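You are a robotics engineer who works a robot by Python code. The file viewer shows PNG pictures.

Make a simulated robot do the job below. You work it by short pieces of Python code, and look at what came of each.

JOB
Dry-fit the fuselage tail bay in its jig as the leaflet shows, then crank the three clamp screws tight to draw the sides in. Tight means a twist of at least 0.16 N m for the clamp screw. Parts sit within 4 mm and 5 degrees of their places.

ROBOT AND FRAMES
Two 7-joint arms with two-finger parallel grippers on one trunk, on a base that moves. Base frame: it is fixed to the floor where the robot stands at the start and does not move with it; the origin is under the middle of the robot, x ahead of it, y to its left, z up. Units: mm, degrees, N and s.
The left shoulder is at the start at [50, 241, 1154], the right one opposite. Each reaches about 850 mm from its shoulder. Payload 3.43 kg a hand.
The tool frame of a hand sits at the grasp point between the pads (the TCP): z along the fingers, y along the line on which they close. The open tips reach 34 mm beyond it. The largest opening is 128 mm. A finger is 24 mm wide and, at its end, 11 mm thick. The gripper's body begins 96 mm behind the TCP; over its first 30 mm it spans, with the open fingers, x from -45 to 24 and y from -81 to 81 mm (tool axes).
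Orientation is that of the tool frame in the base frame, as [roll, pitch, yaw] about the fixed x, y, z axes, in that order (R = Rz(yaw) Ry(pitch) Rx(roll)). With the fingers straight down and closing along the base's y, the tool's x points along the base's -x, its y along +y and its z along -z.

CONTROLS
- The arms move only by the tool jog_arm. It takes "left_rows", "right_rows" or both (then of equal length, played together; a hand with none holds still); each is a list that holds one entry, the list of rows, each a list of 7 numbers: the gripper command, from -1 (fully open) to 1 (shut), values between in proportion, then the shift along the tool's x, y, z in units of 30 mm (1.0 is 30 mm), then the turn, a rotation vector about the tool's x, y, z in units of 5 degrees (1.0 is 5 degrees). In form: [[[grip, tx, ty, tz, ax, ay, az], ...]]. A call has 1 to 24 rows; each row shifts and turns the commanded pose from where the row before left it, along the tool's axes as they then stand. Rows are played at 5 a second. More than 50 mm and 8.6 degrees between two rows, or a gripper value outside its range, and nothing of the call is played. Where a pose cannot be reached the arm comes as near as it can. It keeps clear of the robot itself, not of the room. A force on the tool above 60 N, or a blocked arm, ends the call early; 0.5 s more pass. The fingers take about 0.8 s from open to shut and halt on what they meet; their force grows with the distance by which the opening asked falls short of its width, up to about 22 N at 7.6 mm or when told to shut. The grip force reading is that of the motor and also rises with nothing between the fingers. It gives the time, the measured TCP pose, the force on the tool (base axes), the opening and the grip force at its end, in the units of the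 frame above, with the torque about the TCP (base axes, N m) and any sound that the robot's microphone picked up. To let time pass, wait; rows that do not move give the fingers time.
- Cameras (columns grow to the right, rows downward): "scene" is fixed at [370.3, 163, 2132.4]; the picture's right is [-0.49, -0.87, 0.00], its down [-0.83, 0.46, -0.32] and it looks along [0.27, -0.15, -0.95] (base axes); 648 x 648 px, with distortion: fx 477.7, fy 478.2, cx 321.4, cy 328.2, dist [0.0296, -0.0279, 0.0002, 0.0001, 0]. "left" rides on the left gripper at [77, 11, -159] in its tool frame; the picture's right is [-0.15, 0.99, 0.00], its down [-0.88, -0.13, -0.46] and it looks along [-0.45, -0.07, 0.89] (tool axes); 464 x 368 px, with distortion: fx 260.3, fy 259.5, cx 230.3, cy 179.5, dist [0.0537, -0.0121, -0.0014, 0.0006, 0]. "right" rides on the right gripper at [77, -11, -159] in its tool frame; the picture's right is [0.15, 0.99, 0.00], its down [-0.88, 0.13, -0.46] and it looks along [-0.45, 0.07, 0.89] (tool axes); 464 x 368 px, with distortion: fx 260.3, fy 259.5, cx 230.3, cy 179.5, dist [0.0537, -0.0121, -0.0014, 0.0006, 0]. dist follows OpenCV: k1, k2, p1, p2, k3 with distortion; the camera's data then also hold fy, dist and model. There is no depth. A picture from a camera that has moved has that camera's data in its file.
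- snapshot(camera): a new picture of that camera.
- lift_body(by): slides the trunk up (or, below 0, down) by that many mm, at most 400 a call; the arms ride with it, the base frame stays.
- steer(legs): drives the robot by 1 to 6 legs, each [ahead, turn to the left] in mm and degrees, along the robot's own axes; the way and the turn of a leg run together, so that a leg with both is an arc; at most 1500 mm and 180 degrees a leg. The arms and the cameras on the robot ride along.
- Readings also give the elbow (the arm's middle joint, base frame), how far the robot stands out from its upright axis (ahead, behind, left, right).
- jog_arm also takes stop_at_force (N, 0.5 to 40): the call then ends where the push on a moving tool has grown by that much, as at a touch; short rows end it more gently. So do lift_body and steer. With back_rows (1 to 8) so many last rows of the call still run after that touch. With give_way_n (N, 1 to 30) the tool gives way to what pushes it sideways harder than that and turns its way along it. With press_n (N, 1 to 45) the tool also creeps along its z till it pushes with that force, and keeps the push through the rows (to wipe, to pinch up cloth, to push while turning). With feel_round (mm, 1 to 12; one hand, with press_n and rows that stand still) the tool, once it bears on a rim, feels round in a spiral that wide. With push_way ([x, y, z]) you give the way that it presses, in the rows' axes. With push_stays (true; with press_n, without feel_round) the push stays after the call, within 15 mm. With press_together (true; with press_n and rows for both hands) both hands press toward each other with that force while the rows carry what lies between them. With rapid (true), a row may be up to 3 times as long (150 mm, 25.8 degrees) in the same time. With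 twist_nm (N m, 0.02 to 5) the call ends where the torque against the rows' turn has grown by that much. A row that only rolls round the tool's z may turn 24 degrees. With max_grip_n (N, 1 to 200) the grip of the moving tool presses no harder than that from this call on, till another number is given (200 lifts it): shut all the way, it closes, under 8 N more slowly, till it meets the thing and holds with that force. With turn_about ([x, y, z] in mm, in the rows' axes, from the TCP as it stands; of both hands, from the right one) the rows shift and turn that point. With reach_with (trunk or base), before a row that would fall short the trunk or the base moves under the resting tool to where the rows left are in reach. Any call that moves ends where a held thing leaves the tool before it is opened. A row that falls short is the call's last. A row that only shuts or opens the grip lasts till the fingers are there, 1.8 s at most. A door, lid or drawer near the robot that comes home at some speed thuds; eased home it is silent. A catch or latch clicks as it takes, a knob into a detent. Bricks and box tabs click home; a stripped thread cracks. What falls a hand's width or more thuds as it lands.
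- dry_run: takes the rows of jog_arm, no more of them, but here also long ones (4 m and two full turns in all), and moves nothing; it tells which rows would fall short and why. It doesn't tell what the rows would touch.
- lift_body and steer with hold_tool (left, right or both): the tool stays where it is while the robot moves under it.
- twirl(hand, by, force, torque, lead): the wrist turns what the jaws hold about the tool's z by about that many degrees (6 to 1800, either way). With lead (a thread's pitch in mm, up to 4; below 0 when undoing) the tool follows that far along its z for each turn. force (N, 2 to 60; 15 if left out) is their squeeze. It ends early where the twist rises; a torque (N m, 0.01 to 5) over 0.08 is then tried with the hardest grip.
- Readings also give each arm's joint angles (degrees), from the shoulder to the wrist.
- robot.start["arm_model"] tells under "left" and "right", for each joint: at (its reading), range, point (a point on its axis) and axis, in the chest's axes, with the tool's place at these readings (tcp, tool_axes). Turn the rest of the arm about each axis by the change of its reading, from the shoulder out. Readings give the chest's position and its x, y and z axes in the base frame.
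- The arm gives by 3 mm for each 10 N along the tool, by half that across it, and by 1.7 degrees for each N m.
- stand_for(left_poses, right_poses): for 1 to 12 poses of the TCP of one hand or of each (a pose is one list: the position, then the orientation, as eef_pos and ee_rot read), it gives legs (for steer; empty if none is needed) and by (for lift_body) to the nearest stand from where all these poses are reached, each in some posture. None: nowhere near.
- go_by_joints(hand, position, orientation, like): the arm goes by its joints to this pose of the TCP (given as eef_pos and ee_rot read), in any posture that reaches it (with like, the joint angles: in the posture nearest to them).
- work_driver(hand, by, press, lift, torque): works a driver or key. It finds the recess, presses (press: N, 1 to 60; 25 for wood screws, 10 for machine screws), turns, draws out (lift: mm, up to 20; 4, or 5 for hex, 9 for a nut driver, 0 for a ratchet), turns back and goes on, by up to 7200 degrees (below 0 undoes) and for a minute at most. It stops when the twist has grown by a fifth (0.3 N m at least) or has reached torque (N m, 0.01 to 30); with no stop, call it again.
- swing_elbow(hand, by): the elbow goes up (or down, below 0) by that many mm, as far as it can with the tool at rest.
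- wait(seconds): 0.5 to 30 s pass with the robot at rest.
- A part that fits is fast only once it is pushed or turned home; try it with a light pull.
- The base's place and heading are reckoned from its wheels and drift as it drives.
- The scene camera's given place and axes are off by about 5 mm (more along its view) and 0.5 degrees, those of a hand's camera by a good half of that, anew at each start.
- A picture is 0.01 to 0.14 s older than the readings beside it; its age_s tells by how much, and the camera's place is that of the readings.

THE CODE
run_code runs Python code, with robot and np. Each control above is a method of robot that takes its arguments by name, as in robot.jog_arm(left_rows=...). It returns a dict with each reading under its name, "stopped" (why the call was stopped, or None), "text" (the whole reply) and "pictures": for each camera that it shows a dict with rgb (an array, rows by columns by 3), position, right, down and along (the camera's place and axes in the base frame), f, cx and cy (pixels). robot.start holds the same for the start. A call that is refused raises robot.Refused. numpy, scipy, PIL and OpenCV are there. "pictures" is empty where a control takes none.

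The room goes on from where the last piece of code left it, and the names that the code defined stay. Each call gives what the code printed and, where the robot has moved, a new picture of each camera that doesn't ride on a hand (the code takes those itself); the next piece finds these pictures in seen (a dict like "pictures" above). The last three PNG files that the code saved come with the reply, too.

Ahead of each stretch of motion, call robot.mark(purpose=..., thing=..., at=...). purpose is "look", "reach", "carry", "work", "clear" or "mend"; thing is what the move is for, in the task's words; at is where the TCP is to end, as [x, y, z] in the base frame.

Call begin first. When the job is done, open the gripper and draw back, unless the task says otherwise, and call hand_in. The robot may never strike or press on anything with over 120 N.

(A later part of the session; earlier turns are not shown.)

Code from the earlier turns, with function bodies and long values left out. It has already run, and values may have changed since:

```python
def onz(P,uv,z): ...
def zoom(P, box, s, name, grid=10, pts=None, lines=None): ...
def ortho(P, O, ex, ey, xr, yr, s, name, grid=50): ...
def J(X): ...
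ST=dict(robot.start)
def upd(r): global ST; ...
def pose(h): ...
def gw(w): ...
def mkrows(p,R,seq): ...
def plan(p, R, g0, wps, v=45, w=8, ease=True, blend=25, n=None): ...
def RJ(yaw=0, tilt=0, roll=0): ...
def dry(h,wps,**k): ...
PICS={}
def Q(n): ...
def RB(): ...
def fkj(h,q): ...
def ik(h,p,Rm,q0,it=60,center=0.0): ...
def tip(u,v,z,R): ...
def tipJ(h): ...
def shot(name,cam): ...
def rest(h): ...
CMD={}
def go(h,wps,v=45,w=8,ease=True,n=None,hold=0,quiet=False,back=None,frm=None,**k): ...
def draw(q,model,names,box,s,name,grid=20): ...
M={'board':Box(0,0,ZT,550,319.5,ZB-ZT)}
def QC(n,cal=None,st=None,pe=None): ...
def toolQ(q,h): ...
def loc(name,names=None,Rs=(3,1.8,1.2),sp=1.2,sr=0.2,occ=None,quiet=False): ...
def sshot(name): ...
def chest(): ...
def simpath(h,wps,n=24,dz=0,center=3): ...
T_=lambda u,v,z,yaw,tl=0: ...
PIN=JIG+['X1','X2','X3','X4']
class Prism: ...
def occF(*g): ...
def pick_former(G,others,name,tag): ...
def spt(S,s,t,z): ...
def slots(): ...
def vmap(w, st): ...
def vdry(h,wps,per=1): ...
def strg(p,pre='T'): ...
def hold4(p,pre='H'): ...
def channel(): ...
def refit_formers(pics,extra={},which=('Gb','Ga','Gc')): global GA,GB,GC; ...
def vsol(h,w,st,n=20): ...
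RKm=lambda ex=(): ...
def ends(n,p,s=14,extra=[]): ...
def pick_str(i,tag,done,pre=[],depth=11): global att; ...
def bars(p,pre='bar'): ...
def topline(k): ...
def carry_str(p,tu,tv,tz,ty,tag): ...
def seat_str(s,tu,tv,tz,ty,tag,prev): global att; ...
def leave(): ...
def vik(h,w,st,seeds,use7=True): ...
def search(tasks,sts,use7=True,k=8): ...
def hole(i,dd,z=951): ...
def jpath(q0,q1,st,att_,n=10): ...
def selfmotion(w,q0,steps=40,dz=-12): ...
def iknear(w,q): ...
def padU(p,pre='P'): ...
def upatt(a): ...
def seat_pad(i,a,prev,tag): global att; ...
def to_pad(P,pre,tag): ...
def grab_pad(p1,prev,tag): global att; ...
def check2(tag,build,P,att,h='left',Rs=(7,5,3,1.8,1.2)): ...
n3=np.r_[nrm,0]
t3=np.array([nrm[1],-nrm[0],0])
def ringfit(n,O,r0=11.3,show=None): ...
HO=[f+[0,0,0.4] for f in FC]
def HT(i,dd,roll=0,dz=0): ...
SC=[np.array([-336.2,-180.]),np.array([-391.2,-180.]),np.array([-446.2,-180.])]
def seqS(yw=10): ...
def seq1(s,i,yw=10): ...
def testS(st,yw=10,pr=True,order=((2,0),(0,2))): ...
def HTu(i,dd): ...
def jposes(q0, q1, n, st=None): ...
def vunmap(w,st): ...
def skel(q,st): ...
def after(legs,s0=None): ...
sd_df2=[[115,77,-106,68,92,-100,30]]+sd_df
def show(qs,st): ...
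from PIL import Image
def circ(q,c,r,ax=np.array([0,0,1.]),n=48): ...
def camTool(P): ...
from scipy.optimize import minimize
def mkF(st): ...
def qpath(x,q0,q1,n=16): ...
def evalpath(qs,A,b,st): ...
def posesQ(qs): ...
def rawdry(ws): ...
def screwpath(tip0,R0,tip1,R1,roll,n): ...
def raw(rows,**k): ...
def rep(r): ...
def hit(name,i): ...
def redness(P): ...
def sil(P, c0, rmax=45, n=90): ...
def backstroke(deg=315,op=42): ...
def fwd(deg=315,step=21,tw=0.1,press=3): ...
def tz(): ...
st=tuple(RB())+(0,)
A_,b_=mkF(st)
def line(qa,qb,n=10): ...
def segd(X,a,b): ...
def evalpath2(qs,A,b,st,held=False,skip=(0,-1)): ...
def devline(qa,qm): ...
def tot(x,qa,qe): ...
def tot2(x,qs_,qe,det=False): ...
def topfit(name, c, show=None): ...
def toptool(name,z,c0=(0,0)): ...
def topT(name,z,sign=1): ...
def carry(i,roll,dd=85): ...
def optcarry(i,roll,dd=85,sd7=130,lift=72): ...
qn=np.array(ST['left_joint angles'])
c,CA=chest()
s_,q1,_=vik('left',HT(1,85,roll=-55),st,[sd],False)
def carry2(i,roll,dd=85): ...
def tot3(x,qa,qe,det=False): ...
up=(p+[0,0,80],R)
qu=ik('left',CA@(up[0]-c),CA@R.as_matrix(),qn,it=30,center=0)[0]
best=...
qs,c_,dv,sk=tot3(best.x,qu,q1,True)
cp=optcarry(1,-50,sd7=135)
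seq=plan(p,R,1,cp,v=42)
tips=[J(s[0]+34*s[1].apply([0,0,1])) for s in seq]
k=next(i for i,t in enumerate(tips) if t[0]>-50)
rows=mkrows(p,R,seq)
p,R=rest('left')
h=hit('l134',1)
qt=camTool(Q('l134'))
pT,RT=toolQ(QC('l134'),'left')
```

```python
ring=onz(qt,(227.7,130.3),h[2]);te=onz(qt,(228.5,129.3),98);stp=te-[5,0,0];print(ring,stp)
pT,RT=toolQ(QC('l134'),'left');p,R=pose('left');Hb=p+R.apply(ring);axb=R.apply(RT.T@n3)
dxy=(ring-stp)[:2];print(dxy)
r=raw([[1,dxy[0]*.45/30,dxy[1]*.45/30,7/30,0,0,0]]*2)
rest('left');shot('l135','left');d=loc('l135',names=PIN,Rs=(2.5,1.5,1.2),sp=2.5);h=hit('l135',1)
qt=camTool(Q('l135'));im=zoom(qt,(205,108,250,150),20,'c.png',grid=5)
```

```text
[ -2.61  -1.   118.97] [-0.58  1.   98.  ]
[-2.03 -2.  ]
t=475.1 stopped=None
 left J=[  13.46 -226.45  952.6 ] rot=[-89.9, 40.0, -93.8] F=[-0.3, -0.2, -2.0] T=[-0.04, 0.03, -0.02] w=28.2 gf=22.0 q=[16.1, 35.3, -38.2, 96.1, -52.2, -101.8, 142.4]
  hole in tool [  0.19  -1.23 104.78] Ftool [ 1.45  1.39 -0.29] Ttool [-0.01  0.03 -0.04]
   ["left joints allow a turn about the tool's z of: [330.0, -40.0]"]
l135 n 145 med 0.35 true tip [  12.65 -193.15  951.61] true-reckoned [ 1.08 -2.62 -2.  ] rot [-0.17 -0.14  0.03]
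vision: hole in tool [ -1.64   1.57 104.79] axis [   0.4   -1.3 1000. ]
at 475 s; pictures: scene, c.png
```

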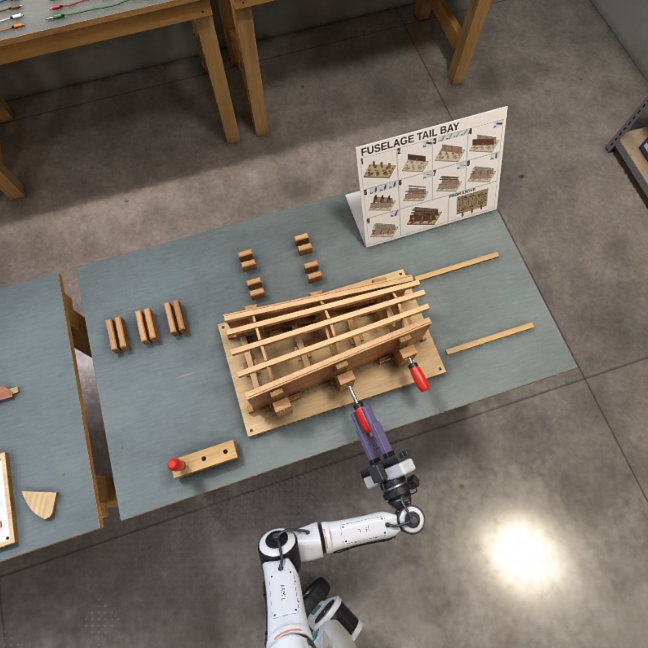

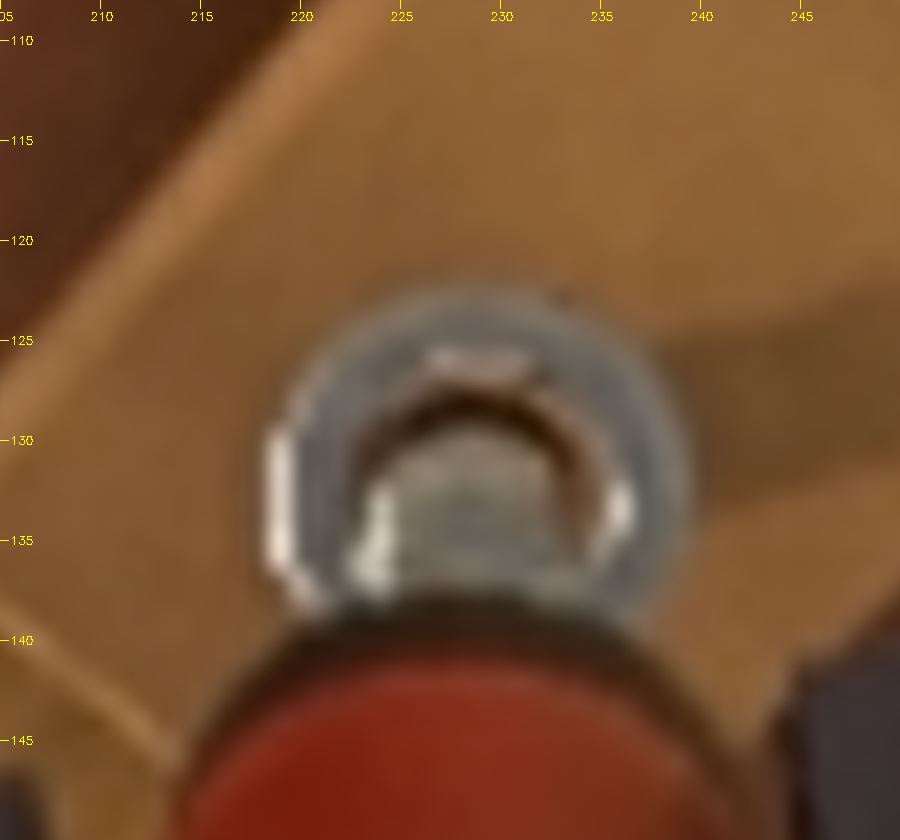

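```python
ring=onz(qt,(228.7,132.4),h[2]);print(ring,stp)
p,R=pose('left');Hb=p+R.apply(ring)
r=raw([[1,0,0,3/30,0,0,0]]*6+[[1,0,0,2/30,0,0,0]]*8,stop_at_force=5)
shot('l136','left');d=loc('l136',names=PIN,Rs=(2.5,1.5,1.2),sp=2.5);h=hit('l136',1);im=zoom(Q('l136'),(195,108,260,210),8,'c.png',grid=10)
```

```text
[ -0.85   0.4  104.79] [-0.58  1.   98.  ]
t=477.9 stopped=stopped in row 11 (left hand): the force on the tool changed by as much as was asked; the commanded pose now lies on the row's line, as far along as the tool got
 left J=[  10.8  -200.45  953.1 ] rot=[-89.9, 40.0, -93.7] F=[-0.4, 4.2, -1.2] T=[0.06, 0.04, 0.12] w=28.2 gf=22.0 q=[14.9, 34.9, -32.8, 93.8, -52.6, -96.7, 141.8]
  hole in tool [-0.24  0.5  78.65] Ftool [-2.42  3.6  -0.68] Ttool [-0.11 -0.06  0.06]
   ["left joints allow a turn about the tool's z of: [340.0, -40.0]", "stopped in row 11 (left hand): the force on the tool changed by as much as was asked; the commanded pose now lies on the row's line, as far along as the tool got"]
l136 n 143 med 0.44 true tip [   7.86 -167.08  951.53] true-reckoned [ 0.78 -0.29 -0.5 ] rot [-0.18 -0.11 -0.07]
vision: hole in tool [ 0.21 -0.29 78.4 ] axis [   0.1   -6.6 1000. ]
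at 478 s; pictures: scene, c.png
```

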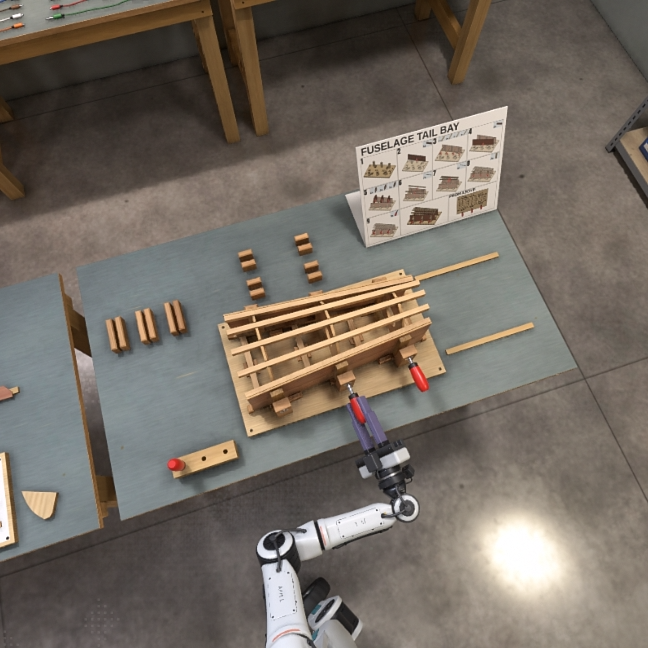

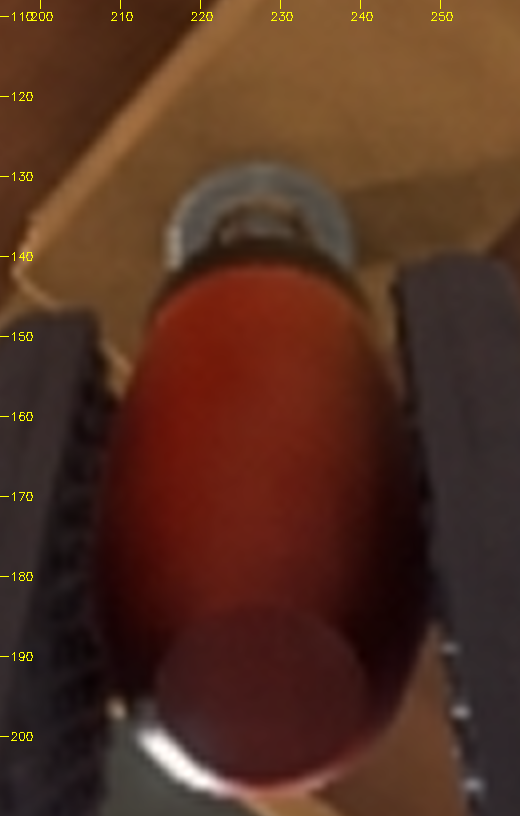

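```python
robot.mark(purpose='work',thing='middle clamp screw',at=[float(x) for x in pose('left')[0]+13*axb])
def look(i,names=None):
    global TAG
    TAG+=1;n='l%d'%TAG;rest('left');shot(n,'left');loc(n,names=PIN,Rs=(2.5,1.5,1.2),sp=2.5,quiet=True);h=hit(n,i)
    q=QC(n);P=sil(q,(227,174));e=P[:,1].max();zs=np.arange(80,110,.1);v=[circ(q,HO[i]-z*n3,8.7,n3)[:,1].max() for z in zs]
    z=zs[np.argmin(np.abs(np.array(v)-e))];print('  ',n,'handle end before post',round(z,1),'depth',round(121.2-z,1));return h
TAG=136
r=fwd(305,step=21,tw=0.12,press=7);h=look(1)
for k_ in range(2):
    if r['stopped']: break
    r=backstroke(305,op=40)
    r=fwd(305,step=21,tw=0.12,press=4);h=look(1)
Image.fromarray(PICS['l%d'%TAG][0]['rgb']).resize((928,736),Image.BICUBIC).save('a.png')
```

```text
t=481.4 stopped=None
 left J=[   8.28 -198.62  953.5 ] rot=[-89.9, -15.0, -94.0] F=[-5.3, 6.1, -1.6] T=[0.02, 0.12, 0.05] w=28.2 gf=21.7 q=[50.2, 50.8, -87.2, 93.7, -16.6, -113.7, -136.8]
  hole in tool [ 1.33  1.03 76.6 ] Ftool [-5.93  0.06 -5.71] Ttool [-0.1  -0.08  0.01]
   ["left joints allow a turn about the tool's z of: [70.0, -340.0]"]
   q7 turned 278.6
vision: hole in tool [-0.4   3.73 74.86] axis [   0.1    2.1 1000. ]
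   l137 handle end before post 99.3 depth 21.9
t=486.1 stopped=None
 left J=[  10.53 -196.24  952.  ] rot=[-90.0, 40.0, -94.2] F=[-0.2, 3.4, 0.9] T=[-0.03, -0.01, -0.04] w=27.9 gf=22.0 q=[12.0, 30.8, -25.9, 93.3, -57.2, -91.4, 139.1]
  hole in tool [-1.54  0.02 74.42] Ftool [-3.16  1.48 -0.45] Ttool [ 0.04  0.02 -0.03]
   ["left joints allow a turn about the tool's z of: [360.0, -40.0]"]
t=489.6 stopped=None
 left J=[  10.14 -193.77  952.7 ] rot=[-90.0, -15.6, -94.0] F=[-2.1, 2.2, -1.1] T=[-0.04, 0.01, 0.12] w=28.2 gf=21.7 q=[44.0, 50.4, -78.2, 93.1, -22.0, -111.6, -140.7]
  hole in tool [-0.66 -0.47 71.93] Ftool [-2.27  0.51 -2.25] Ttool [ 0.03 -0.12 -0.04]
   ["left joints allow a turn about the tool's z of: [70.0, -340.0]"]
   q7 turned 279.79999999999995
vision: hole in tool [-1.11 -0.11 70.48] axis [   0.7    0.6 1000. ]
   l138 handle end before post 97.7 depth 23.5
t=493.9 stopped=None
 left J=[  10.12 -191.75  951.8 ] rot=[-90.1, 39.6, -93.9] F=[0.0, 4.2, -0.1] T=[0.03, 0.02, -0.02] w=28.2 gf=21.6 q=[10.1, 26.4, -19.7, 92.7, -61.6, -86.7, 137.0]
  hole in tool [-1.37 -0.52 69.92] Ftool [-3.16  2.75 -0.28] Ttool [-0.    0.03  0.03]
   ["left joints allow a turn about the tool's z of: [360.0, -40.0]"]
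t=497.4 stopped=None
 left J=[   9.7  -189.18  953.4 ] rot=[-89.8, -15.2, -94.2] F=[-3.0, 5.8, -0.1] T=[-0.04, 0.12, -0.13] w=28.2 gf=22.2 q=[38.0, 49.5, -69.5, 92.4, -27.2, -109.0, -144.8]
  hole in tool [-1.05  0.39 67.32] Ftool [-5.4  -1.37 -3.41] Ttool [-0.15  0.1  -0.05]
   ["left joints allow a turn about the tool's z of: [70.0, -340.0]"]
   q7 turned 281.8
vision: hole in tool [-1.12 -0.09 66.18] axis [  -0.1    0.3 1000. ]
   l139 handle end before post 94.5 depth 26.7
at 497 s; pictures: scene, a.png
```

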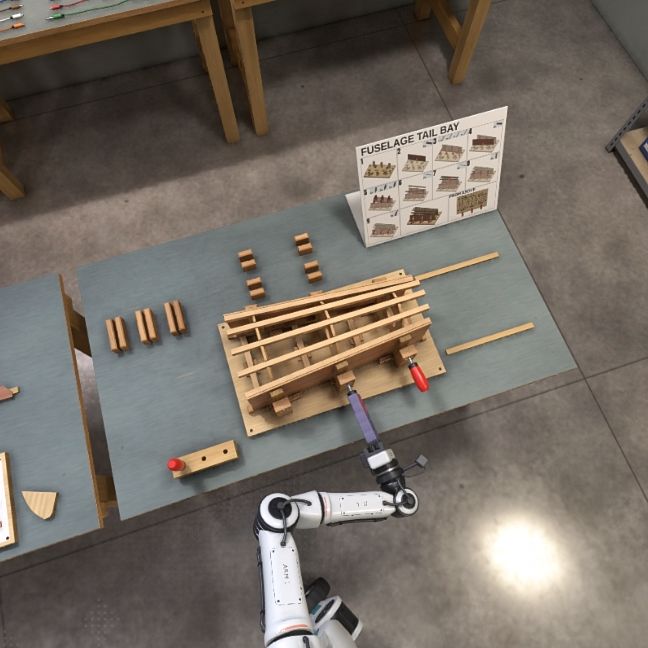

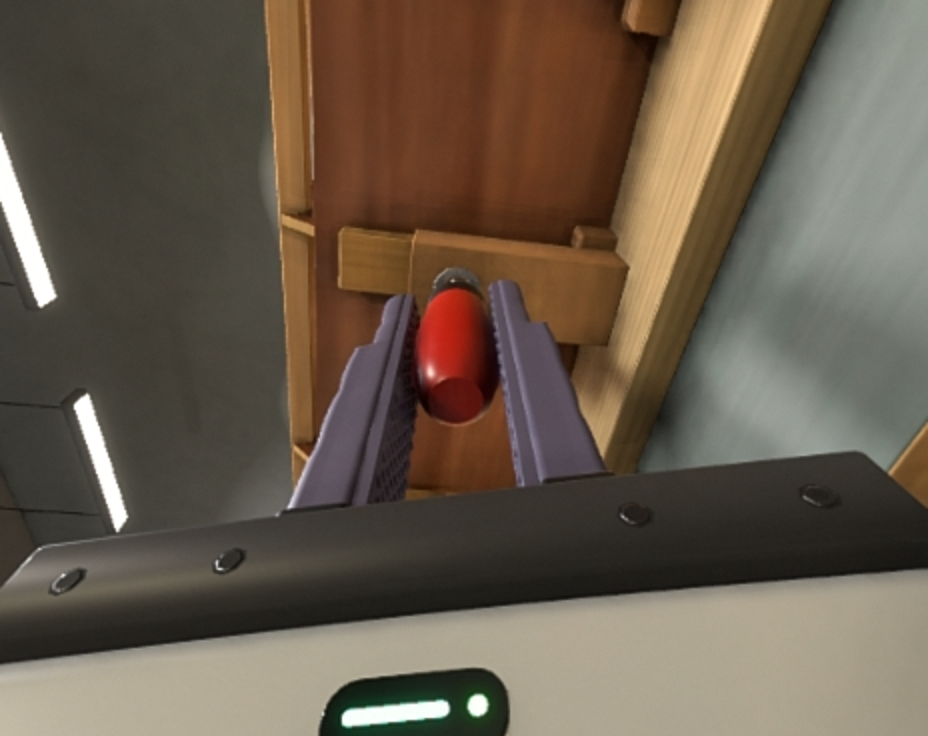

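```python
for n in ('l127','l128','l129'):
    q=QC(n);P=sil(q,(227,174));e=P[:,1].max();zs=np.arange(80,110,.1);v=[circ(q,HO[2]-z*n3,8.7,n3)[:,1].max() for z in zs];print(n,121.2-zs[np.argmin(np.abs(np.array(v)-e))])
r=backstroke(310,op=40)
r=fwd(310,step=14,tw=0.12,press=3);h=look(1)
qs=sshot('s140');ortho(QC('s140'),HO[1],n3,-t3,(-60,70),(-40,40),8,'b.png',grid=10);
```

```text
l127 27.2000000000008
l128 30.200000000000628
l129 30.800000000000594
t=502.1 stopped=None
 left J=[   9.76 -187.65  952.8 ] rot=[-90.5, 34.8, -93.9] F=[-0.4, 1.0, -1.1] T=[0.01, 0.09, 0.09] w=28.2 gf=21.7 q=[8.9, 21.9, -14.0, 92.3, -65.5, -81.9, 139.5]
  hole in tool [-0.77 -0.25 65.81] Ftool [-0.17  1.46 -0.45] Ttool [-0.13 -0.02  0.  ]
   ["left joints allow a turn about the tool's z of: [360.0, -30.0]"]
t=507.2 stopped=None
 left J=[  11.55 -185.54  953.8 ] rot=[-89.8, -15.2, -94.5] F=[-0.8, 2.2, -0.4] T=[-0.01, 0.11, 0.02] w=28.2 gf=22.4 q=[32.7, 48.2, -61.5, 92.2, -31.8, -106.4, -148.3]
  hole in tool [-3.56  0.11 63.84] Ftool [-2.16 -0.18 -0.97] Ttool [-0.1  -0.05 -0.02]
   ["left joints allow a turn about the tool's z of: [70.0, -340.0]"]
   q7 turned 287.8
vision: hole in tool [-1.55 -0.06 62.42] axis [  -2.5    2.  1000. ]
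   l140 handle end before post 91.6 depth 29.6
at 507 s; pictures: scene, b.png
```

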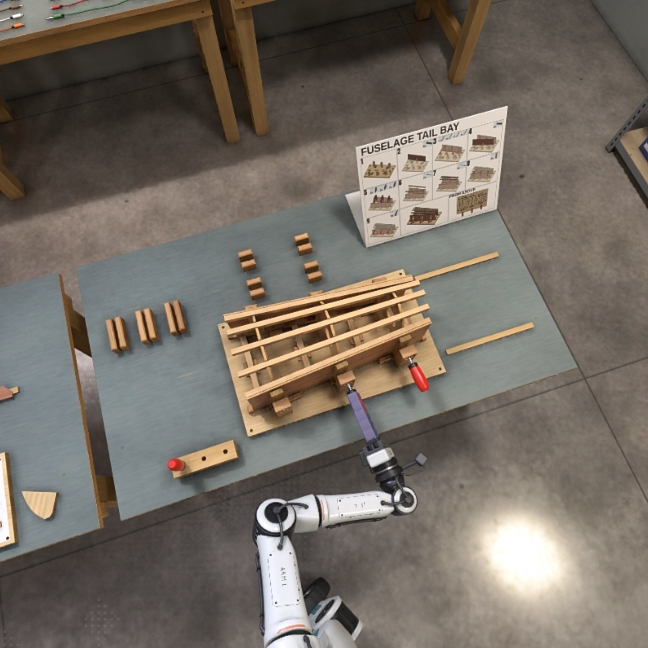

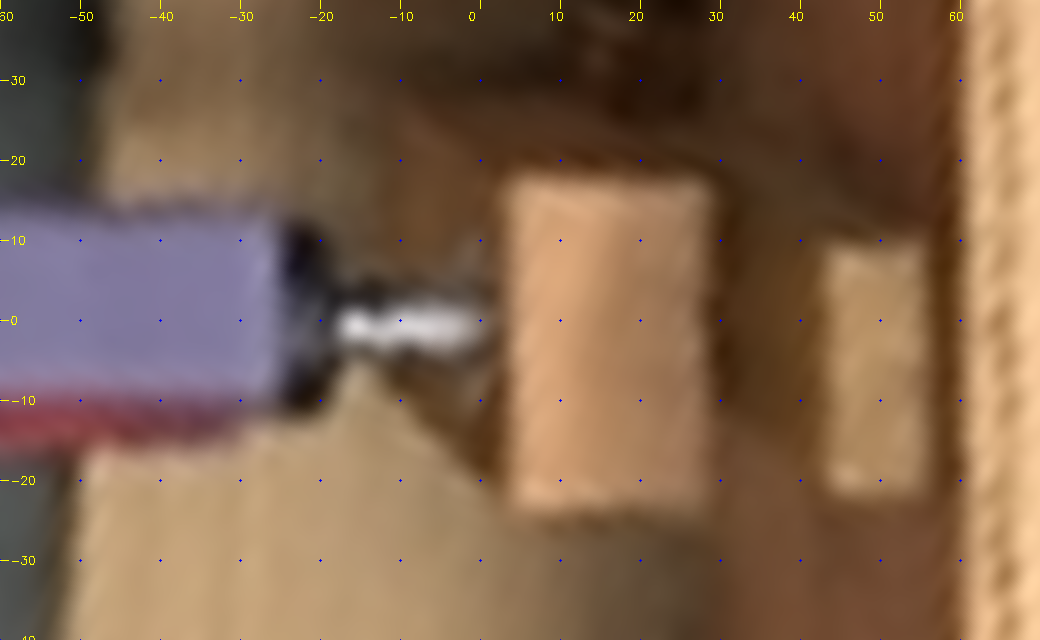

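```python
r=backstroke(260,op=40)
r=fwd(120,step=5,tw=0.12,press=2)
if not r['stopped']: r=fwd(120,step=5,tw=0.12,press=2)
h=look(1)
```

```text
t=511.5 stopped=None
 left J=[   8.41 -183.61  954.4 ] rot=[-89.3, 84.8, -93.3] F=[-1.5, 4.6, -0.2] T=[-0.02, 0.02, -0.05] w=28.3 gf=22.6 q=[9.3, 23.6, -15.1, 92.2, -64.3, -82.6, 90.2]
  hole in tool [ 1.49  0.08 61.66] Ftool [-0.21  4.48 -1.82] Ttool [ 0.05  0.02 -0.02]
   ["left joints allow a turn about the tool's z of: [330.0, -80.0]"]
t=516.8 stopped=None
 left J=[  10.59 -182.05  952.7 ] rot=[89.8, -24.9, 86.2] F=[-0.7, 4.7, 0.4] T=[-0.02, -0.08, -0.08] w=28.3 gf=21.7 q=[14.9, 35.0, -30.5, 91.5, -52.7, -93.2, -22.7]
  hole in tool [ 1.97 -0.82 60.31] Ftool [ 4.38 -1.59 -1.02] Ttool [-0.11 -0.04 -0.01]
   ["left joints allow a turn about the tool's z of: [210.0, -200.0]"]
   q7 turned 112.9
t=520.8 stopped=stopped in row 18 (left hand): the torque grew by the amount asked; the commanded pose is now the measured one
 left J=[   7.97 -181.56  951.4 ] rot=[-89.9, -75.2, -94.2] F=[1.2, 2.8, -0.4] T=[0.14, 0.06, -0.06] w=28.3 gf=22.0 q=[21.7, 42.6, -43.9, 91.8, -42.7, -100.1, -96.1]
  hole in tool [ 1.55 -0.21 59.58] Ftool [-1.12 -2.68  1.  ] Ttool [-0.08 -0.05  0.14]
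   ["left joints allow a turn about the tool's z of: [130.0, -280.0]", 'stopped in row 18 (left hand): the torque grew by the amount asked; the commanded pose is now the measured one']
   q7 turned 73.39999999999999
vision: hole in tool [-1.41 -0.14 58.42] axis [  -2.3    4.5 1000. ]
   l141 handle end before post 85.6 depth 35.6
at 521 s; pictures: scene
```

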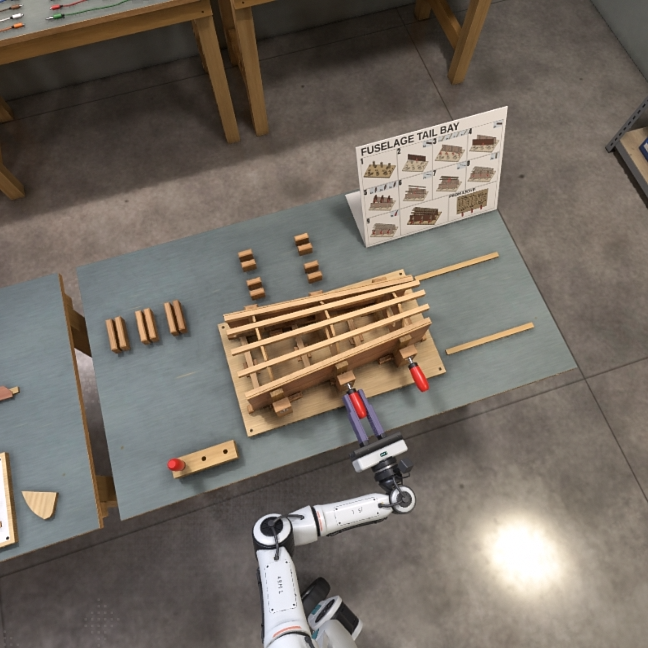

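```python
def tighten(goal=0.27,first=10,mx=6):
    tot_=0;step=first
    for k_ in range(mx):
        n=int(np.ceil(step/2));R0=pose('left')[1]
        r=upd(robot.jog_arm(left_rows=[[[1,0,0,0,0,0,step/n/5]]*n]));CMD.pop('left',None)
        a=np.degrees((R0.inv()*pose('left')[1]).as_rotvec())[2];tot_+=a;t=-tz()
        print('turned %.1f (sum %.1f) twist %.3f'%(a,tot_,t),r['stopped'],[l for l in r['text'].split('\n') if 'sound' in l.lower() or 'heard' in l.lower()])
        if t>=goal or r['stopped']: break
        step=float(np.clip((goal+0.03-t)/0.01,4,14))
    return t
t=tighten()
```

```text
turned 9.4 (sum 9.4) twist 0.279 None []
at 522 s; pictures: scene
```

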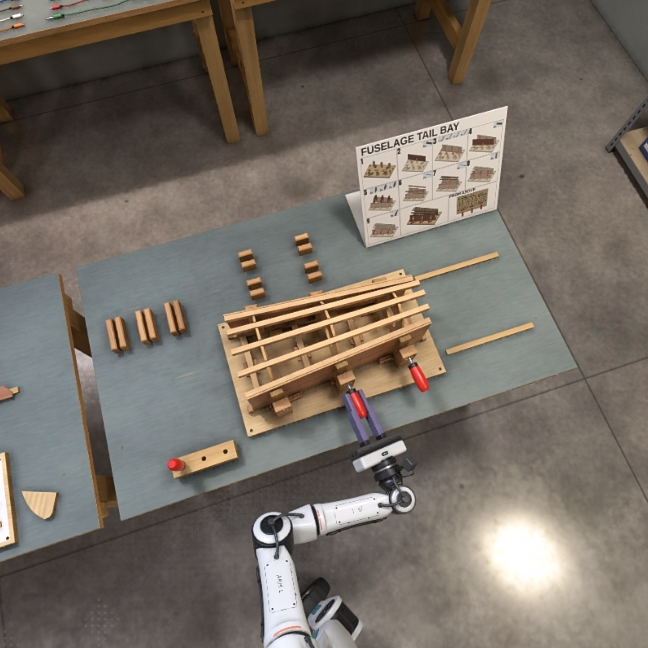

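```python
OBST=[(HO[2]-90*n3,HO[2]),(HO[1]-90*n3,HO[1]),(np.r_[SC[2],900],np.r_[SC[2],970])]
p,R=rest('left');wb=(p-85*axb,R);c,CA=chest();qn=np.array(ST['left_joint angles']);st=tuple(RB())+(0,);A_,b_=mkF(st)
qb=ik('left',CA@(wb[0]-c),CA@R.as_matrix(),qn,it=40,center=2)[0];print(qb.round())
YW=-50;hov=T_(*SC[2],1015,YW);sd=np.array(sd_df2[0],float);sd[6]=-30
s_,qe,_=vik('left',hov,st,[sd,[76,122,-74,87,97,-94,-25]],False);print(s_,qe.round())
S=minimize(lambda x:evalpath2(qpath(x*10,qb,qe,12),A_,b_,st)[0],np.zeros(14),method='BFGS',options=dict(maxiter=50,gtol=0.02))
qs=qpath(S.x*10,qb,qe,12);print(np.round(evalpath2(qs,A_,b_,st)));show(qs,st)
op=[wb]+posesQ(qpath(S.x*10,qb,qe,24)[1:-1])+[hov]
seq=plan(p,R,gw(44),op,v=45,w=8.2);print(len(seq))
print(dry('left',op+[T_(*SC[2],922,YW)],n=24))
for cen in (0.5,3): simpath('left',op+[T_(*SC[2],922,YW)],center=cen)
```

```text
[  16.   33.  -42.   99.  -54. -108. -113.]
21.338352751220754 [ 76. 126. -77.  81.  98. -93. -31.]
[ 81. 596. 189. 178.]
[  16.   33.  -42.   99.  -54. -108. -113.] tip [  13. -232.  952.] screwtip [   8. -172.  952.] z [-0.09  1.    0.  ] wr [  37. -501.  951.] el [-258. -448.  974.]
[  27.   42.  -53.  107.  -32. -106.  -95.] tip [  62. -238.  950.] screwtip [  68. -180.  938.] z [ 0.1   0.97 -0.2 ] wr [  36. -501. 1005.] el [-247. -400. 1017.]
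[  37.   51.  -62.  115.  -10. -105.  -78.] tip [  70. -252.  940.] screwtip [  81. -198.  917.] z [ 0.19  0.9  -0.39] wr [  20. -495. 1046.] el [-250. -364. 1066.]
[  47.   60.  -70.  122.   10. -104.  -63.] tip [  38. -260.  929.] screwtip [  48. -211.  895.] z [ 0.16  0.81 -0.56] wr [  -4. -480. 1081.] el [-268. -339. 1115.]
[  56.   70.  -76.  126.   27. -103.  -50.] tip [ -18. -258.  930.] screwtip [ -15. -214.  889.] z [ 0.05  0.73 -0.68] wr [ -32. -455. 1114.] el [-300. -328. 1160.]
[  64.   80.  -79.  129.   41. -101.  -41.] tip [ -79. -246.  945.] screwtip [ -83. -206.  900.] z [-0.07  0.66 -0.75] wr [ -61. -423. 1148.] el [-343. -331. 1197.]
[  70.   90.  -79.  129.   52. -100.  -35.] tip [-136. -231.  966.] screwtip [-146. -196.  918.] z [-0.16  0.58 -0.8 ] wr [ -94. -386. 1183.] el [-389. -346. 1223.]
[ 75. 100. -79. 126.  60. -98. -31.] tip [-190. -216.  986.] screwtip [-203. -187.  935.] z [-0.21  0.49 -0.85] wr [-133. -347. 1215.] el [-432. -370. 1238.]
[ 78. 108. -77. 121.  68. -97. -29.] tip [-242. -203.  999.] screwtip [-256. -180.  946.] z [-0.23  0.38 -0.89] wr [-179. -306. 1240.] el [-466. -396. 1246.]
[ 79. 114. -77. 113.  76. -95. -29.] tip [-294. -194. 1004.] screwtip [-308. -178.  948.] z [-0.23  0.26 -0.94] wr [-233. -264. 1257.] el [-490. -420. 1251.]
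[ 79. 119. -77. 104.  83. -94. -29.] tip [-344. -188. 1005.] screwtip [-355. -180.  947.] z [-0.18  0.14 -0.97] wr [-295. -225. 1268.] el [-506. -439. 1256.]
[ 78. 122. -77.  93.  90. -93. -30.] tip [-395. -184. 1008.] screwtip [-401. -182.  949.] z [-0.1   0.04 -0.99] wr [-367. -195. 1276.] el [-517. -455. 1262.]
[ 76. 126. -77.  81.  98. -93. -31.] tip [-446. -180. 1015.] screwtip [-446. -180.  955.] z [ 0.  0. -1.] wr [-446. -180. 1285.] el [-525. -470. 1269.]
27
every row is in reach
2 [  21.   37.  -47.  103.  -45. -108. -106.] 0.0 elbow [-252. -427.  991.]
5 [ 17.  38. -34. 115. -26. -99. -98.] 0.0 elbow [-268. -429.  989.]
8 [   8.   39.  -11.  127.   -5. -111.  -92.] 0.0 elbow [-304. -436.  986.]
11 [  19.    4.   28.  129.  -36. -115. -129.] 0.0 elbow [-173. -551.  939.]
14 [  41.    5.   51.  123.  -52. -115. -136.] 0.0 elbow [ -94. -496. 1002.]
17 [  57.   20.   66.  108.  -64. -115. -131.] 0.0 elbow [-105. -408. 1075.]
20 [  68.   42.   76.   87.  -71. -114. -116.] 0.0 elbow [-185. -339. 1149.]
23 [  65.   43.   92.   82.  -69. -102. -111.] 0.0 elbow [-198. -340. 1135.]
2 [  18.   35.  -42.  103.  -48. -105. -108.] 0.0 elbow [-255. -440.  980.]
5 [  13.   32.  -28.  115.  -31.  -96. -103.] 0.0 elbow [-268. -454.  969.]
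8 [   6.   29.   -5.  127.  -14. -110. -103.] 0.0 elbow [-289. -474.  958.]
11 [  19.    3.   29.  129.  -37. -114. -130.] 0.0 elbow [-169. -554.  940.]
14 [  43.    4.   52.  123.  -54. -113. -138.] 0.0 elbow [ -85. -498. 1007.]
17 [  63.   18.   69.  108.  -70. -108. -134.] 0.0 elbow [ -81. -410. 1101.]
20 [  81.   40.   78.   87.  -83. -104. -119.] 0.0 elbow [-163. -337. 1195.]
23 [  81.   44.   95.   82.  -84.  -90. -114.] 0.0 elbow [-186. -331. 1192.]
at 522 s; pictures: scene
```

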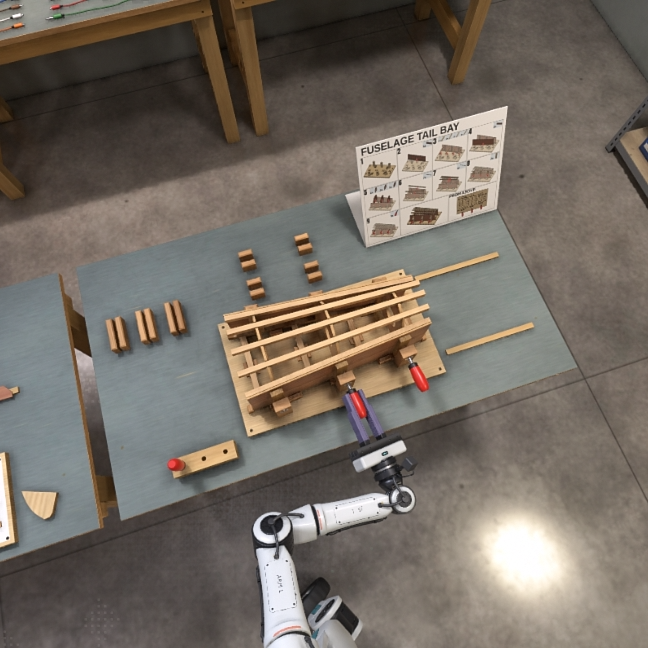

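```python
ex=posesQ(qpath(S.x*10,qb,qe,12))
def retip(w,x): return (tip(*x,w[1]),w[1])
op=[wb,retip(ex[2],(15,-240,990)),retip(ex[4],(-45,-225,1015)),retip(ex[6],(-150,-200,1035)),retip(ex[9],(-300,-185,1035)),hov]
seq=plan(p,R,gw(44),op,v=45,w=8.2);print(len(seq))
print(dry('left',op+[T_(*SC[2],922,YW)],n=24));print(rawdry(seq[:24]))
for cen in (0.5,3): simpath('left',op+[T_(*SC[2],922,YW)],center=cen)
for pp_,RR,g in seq[::2]:
    f=lambda x:J(pp_+RR.apply(x)).round()
    print('tips',f([0,-30,34]),f([0,30,34]),'cam',f([95,11,-150]),'body',f([0,81,-96]),f([0,-81,-96]))
```

```text
26
every row is in reach
every row is in reach
2 [  19.   40.  -45.  108.  -43. -110. -108.] 0.0 elbow [-266. -421.  996.]
5 [  10.   47.  -25.  129.  -19. -103. -101.] 0.0 elbow [-315. -406. 1017.]
8 [  19.   66.  -14.  130.   26. -114.  -77.] 0.0 elbow [-338. -353. 1107.]
11 [  -8.   78.   21.  125.   48. -115.  -56.] 0.0 elbow [-394. -355. 1165.]
14 [ -50.   73.   68.  119.   59. -115.  -44.] 0.0 elbow [-447. -385. 1174.]
17 [ -62.   65.   86.  106.   67. -115.  -36.] 0.0 elbow [-485. -420. 1170.]
20 [ -64.   59.   94.   87.   70. -115.  -34.] 0.0 elbow [-505. -446. 1163.]
23 [ -58.   53.   80.   82.   69. -103.  -34.] 0.0 elbow [-510. -468. 1132.]
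2 [  16.   37.  -40.  108.  -47. -108. -111.] 0.0 elbow [-270. -435.  984.]
5 [   6.   40.  -18.  129.  -24. -100. -109.] 0.0 elbow [-312. -437.  987.]
8 [  20.   11.   16.  130.  -28. -113. -140.] 0.0 elbow [-184. -519.  946.]
11 [  39.    1.   37.  125.  -50. -114. -150.] 0.0 elbow [ -87. -516.  996.]
14 [  55.    6.   54.  119.  -63. -110. -146.] 0.0 elbow [ -55. -469. 1060.]
17 [  72.   19.   69.  106.  -76. -104. -137.] 0.0 elbow [ -72. -399. 1143.]
20 [  86.   40.   78.   87.  -86. -101. -120.] 0.0 elbow [-160. -337. 1216.]
23 [  85.   44.   95.   82.  -86.  -88. -114.] 0.0 elbow [-186. -330. 1204.]
tips [ -20. -175.  964.] [  35. -170.  940.] cam [  73. -351. 1034.] body [  93. -295.  919.] [ -55. -308.  985.]
tips [ -15. -234.  968.] [  41. -232.  946.] cam [  68. -408. 1053.] body [  96. -360.  936.] [ -55. -365.  994.]
tips [ -16. -233.  978.] [  43. -239.  968.] cam [  32. -393. 1108.] body [  86. -369.  992.] [ -73. -354. 1018.]
tips [ -15. -234.  989.] [  44. -245.  992.] cam [  -8. -369. 1151.] body [  70. -371. 1047.] [ -90. -342. 1037.]
tips [ -52. -230. 1000.] [   7. -230. 1010.] cam [ -41. -325. 1189.] body [  46. -336. 1093.] [-114. -336. 1067.]
tips [ -93. -227. 1012.] [ -37. -213. 1026.] cam [ -86. -286. 1214.] body [  11. -294. 1129.] [-142. -331. 1091.]
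tips [-145. -221. 1021.] [ -95. -193. 1037.] cam [-142. -260. 1228.] body [ -38. -251. 1151.] [-173. -328. 1106.]
tips [-193. -218. 1026.] [-154. -177. 1044.] cam [-201. -242. 1236.] body [ -96. -211. 1167.] [-202. -323. 1118.]
tips [-238. -218. 1026.] [-213. -167. 1044.] cam [-262. -233. 1235.] body [-162. -179. 1173.] [-231. -317. 1124.]
tips [-282. -216. 1026.] [-272. -159. 1043.] cam [-323. -227. 1233.] body [-233. -152. 1177.] [-259. -305. 1132.]
tips [-326. -213. 1024.] [-332. -155. 1038.] cam [-386. -225. 1226.] body [-312. -132. 1174.] [-294. -289. 1137.]
tips [-371. -210. 1019.] [-393. -155. 1027.] cam [-451. -227. 1214.] body [-396. -121. 1163.] [-336. -270. 1141.]
tips [-417. -205. 1016.] [-452. -157. 1017.] cam [-513. -231. 1202.] body [-480. -118. 1149.] [-383. -247. 1144.]
at 522 s; pictures: scene
```

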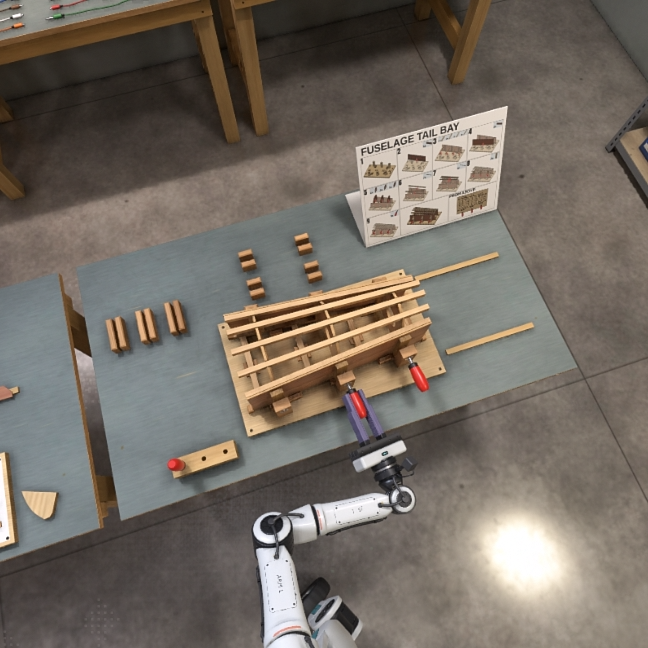

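```python
robot.mark(purpose='clear',thing='middle clamp screw',at=[float(x) for x in wb[0]])
r=raw([[gw(44),0,0,0,0,0,0]])
p,R=rest('left');seq=plan(p,R,gw(44),op,v=45,w=8.3,n=24);rows=mkrows(p,R,seq)
print(max(np.linalg.norm(x[4:])*5 for x in rows),max(np.linalg.norm(x[1:4])*30 for x in rows))
seq=plan(p,R,gw(44),op,v=45,w=8.2);rows=mkrows(p,R,seq)
robot.mark(purpose='reach',thing='third clamp screw',at=[float(x) for x in T_(*SC[2],922,YW)[0]])
r=raw(rows[:13]);print(J(ST['left_elbow']))
txt=rawdry(seq[13:]+[T_(*SC[2],922,YW)]);print(txt)
if txt.startswith('every') and not r['stopped']:
    r=raw(rows[13:]);print(J(ST['left_elbow']),tipJ('left'))
    rest('left');shot('l142','left');TAG=142;Image.fromarray(PICS['l142'][0]['rgb']).resize((928,736),Image.BICUBIC).save('a.png')
```

```text
t=523.0 stopped=None
 left J=[   7.58 -181.62  951.2 ] rot=[-89.5, -65.3, -94.5] F=[0.4, 0.0, 0.1] T=[0.0, -0.02, -0.02] w=44.6 gf=0.1 q=[22.7, 43.5, -45.9, 91.8, -41.6, -100.9, -105.1]
  hole in tool [ 1.69 -0.06 59.61] Ftool [ 0.08 -0.07  0.4 ] Ttool [-0.01  0.03  0.  ]
   ["left joints allow a turn about the tool's z of: [120.0, -290.0]"]
8.822874759895788 47.834863156061374
t=526.4 stopped=None
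 left J=[-113.07 -228.13 1055.1 ] rot=[160.2, -35.2, 32.7] F=[0.0, 0.0, -0.3] T=[0.01, 0.0, 0.0] w=44.6 gf=0.0 q=[5.9, 80.5, 2.1, 127.3, 46.8, -111.7, -56.9]
  hole in tool [-57.57 119.25 132.6 ] Ftool [-0.17 -0.08  0.23] Ttool [0.01 0.   0.01]
   ["left joints allow a turn about the tool's z of: [140.0, -230.0]"]
[-381.43 -347.58 1175.1 ]
every row is in reach
t=529.5 stopped=None
 left J=[-444.96 -182.15 1047.5 ] rot=[-179.4, -0.1, 120.8] F=[0.2, 0.8, -0.4] T=[0.03, 0.0, 0.0] w=44.6 gf=0.0 q=[-64.9, 58.1, 96.6, 81.3, 71.7, -115.3, -33.0]
  hole in tool [-382.17 -240.45   96.38] Ftool [0.58 0.59 0.39] Ttool [-0.01  0.03 -0.  ]
   ["left joints allow a turn about the tool's z of: [140.0, -200.0]"]
[-507.42 -449.84 1164.2 ] [-444.77 -182.46 1013.5 ]
at 529 s; pictures: scene, a.png
```

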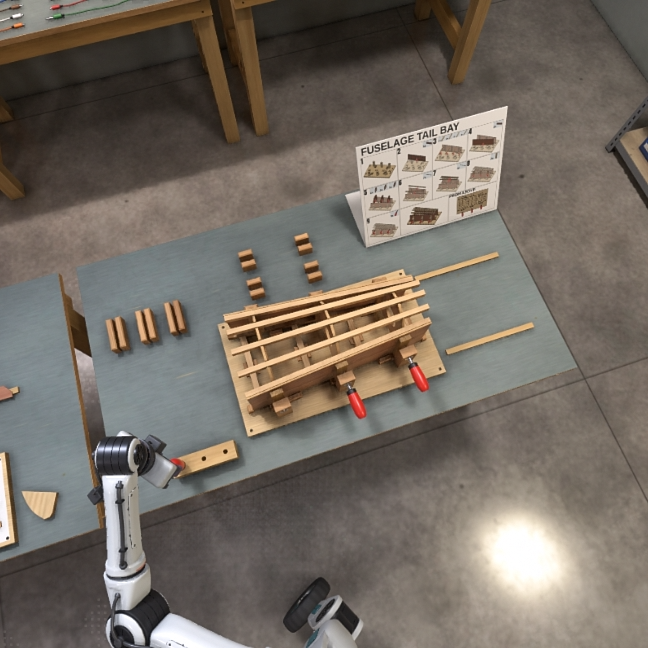

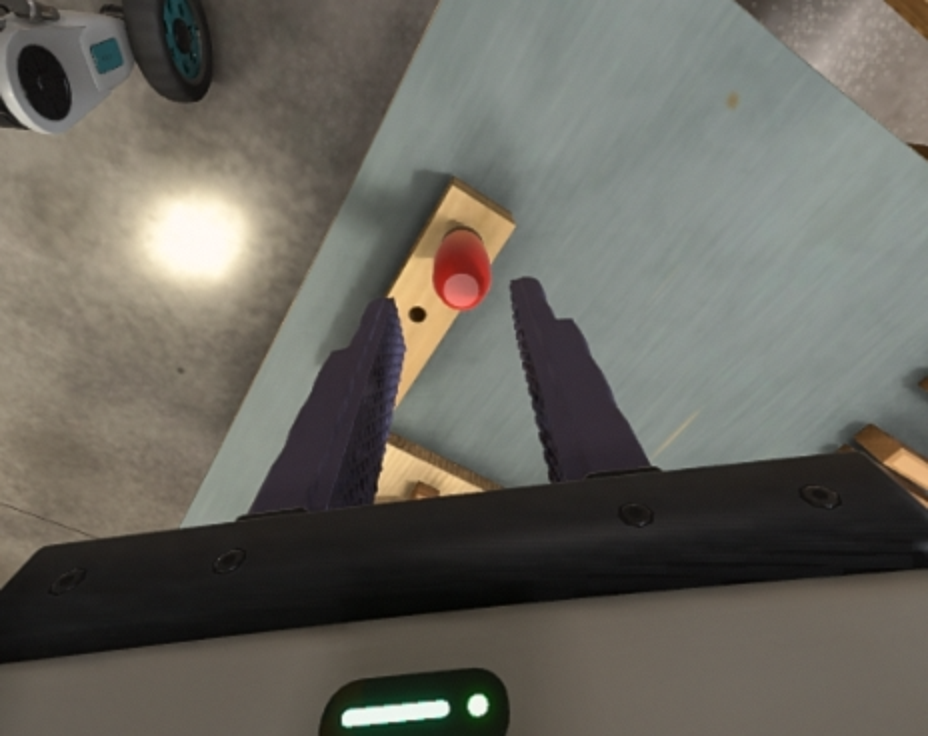

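```python
p,R=rest('left');zt=tipJ('left')[2]-1.3-980+34;cc=topT('l142',zt)
dv=R.apply([cc[0],cc[1],zt]);print(J(p+dv))
Rv=RJ(YW);ptop=p+dv
w1=(ptop+[0,0,10],Rv);w2=(ptop+[0,0,-23.5],Rv)
print(dry('left',[w1,w2]))
r=go('left',[w1,w2],v=35)
rest('left');shot('l143','left');zt=-(980-(tipJ('left')[2]-1.0)-34);print(zt);cc=topT('l143',zt);zoom(Q('l143'),(190,120,270,220),8,'a.png');
```

```text
l142 top in tool [-0.94  1.71] r 8.06 50
[-446.36 -180.98  981.09]
every row is in reach
t=530.6 stopped=None
 left J=[-445.32 -179.27  959.  ] rot=[179.7, 0.0, 120.8] F=[-0.3, 0.7, -0.1] T=[-0.02, 0.01, 0.05] w=44.6 gf=0.1 q=[-57.6, 52.8, 80.8, 82.1, 68.0, -103.6, -33.8] 
  tip [-446.68 -177.12  925.2 ] err [-0.15  3.68  1.61] rot [ 0.22 -0.33 -0.08] settle [-1.2   1.97  0.2 ] cmd-meas before None
   ["left joints allow a turn about the tool's z of: [140.0, -210.0]"]
-21.99953393641249
l143 top in tool [ 0.93 -2.11] r 8.04 50
at 531 s; pictures: scene, a.png
```

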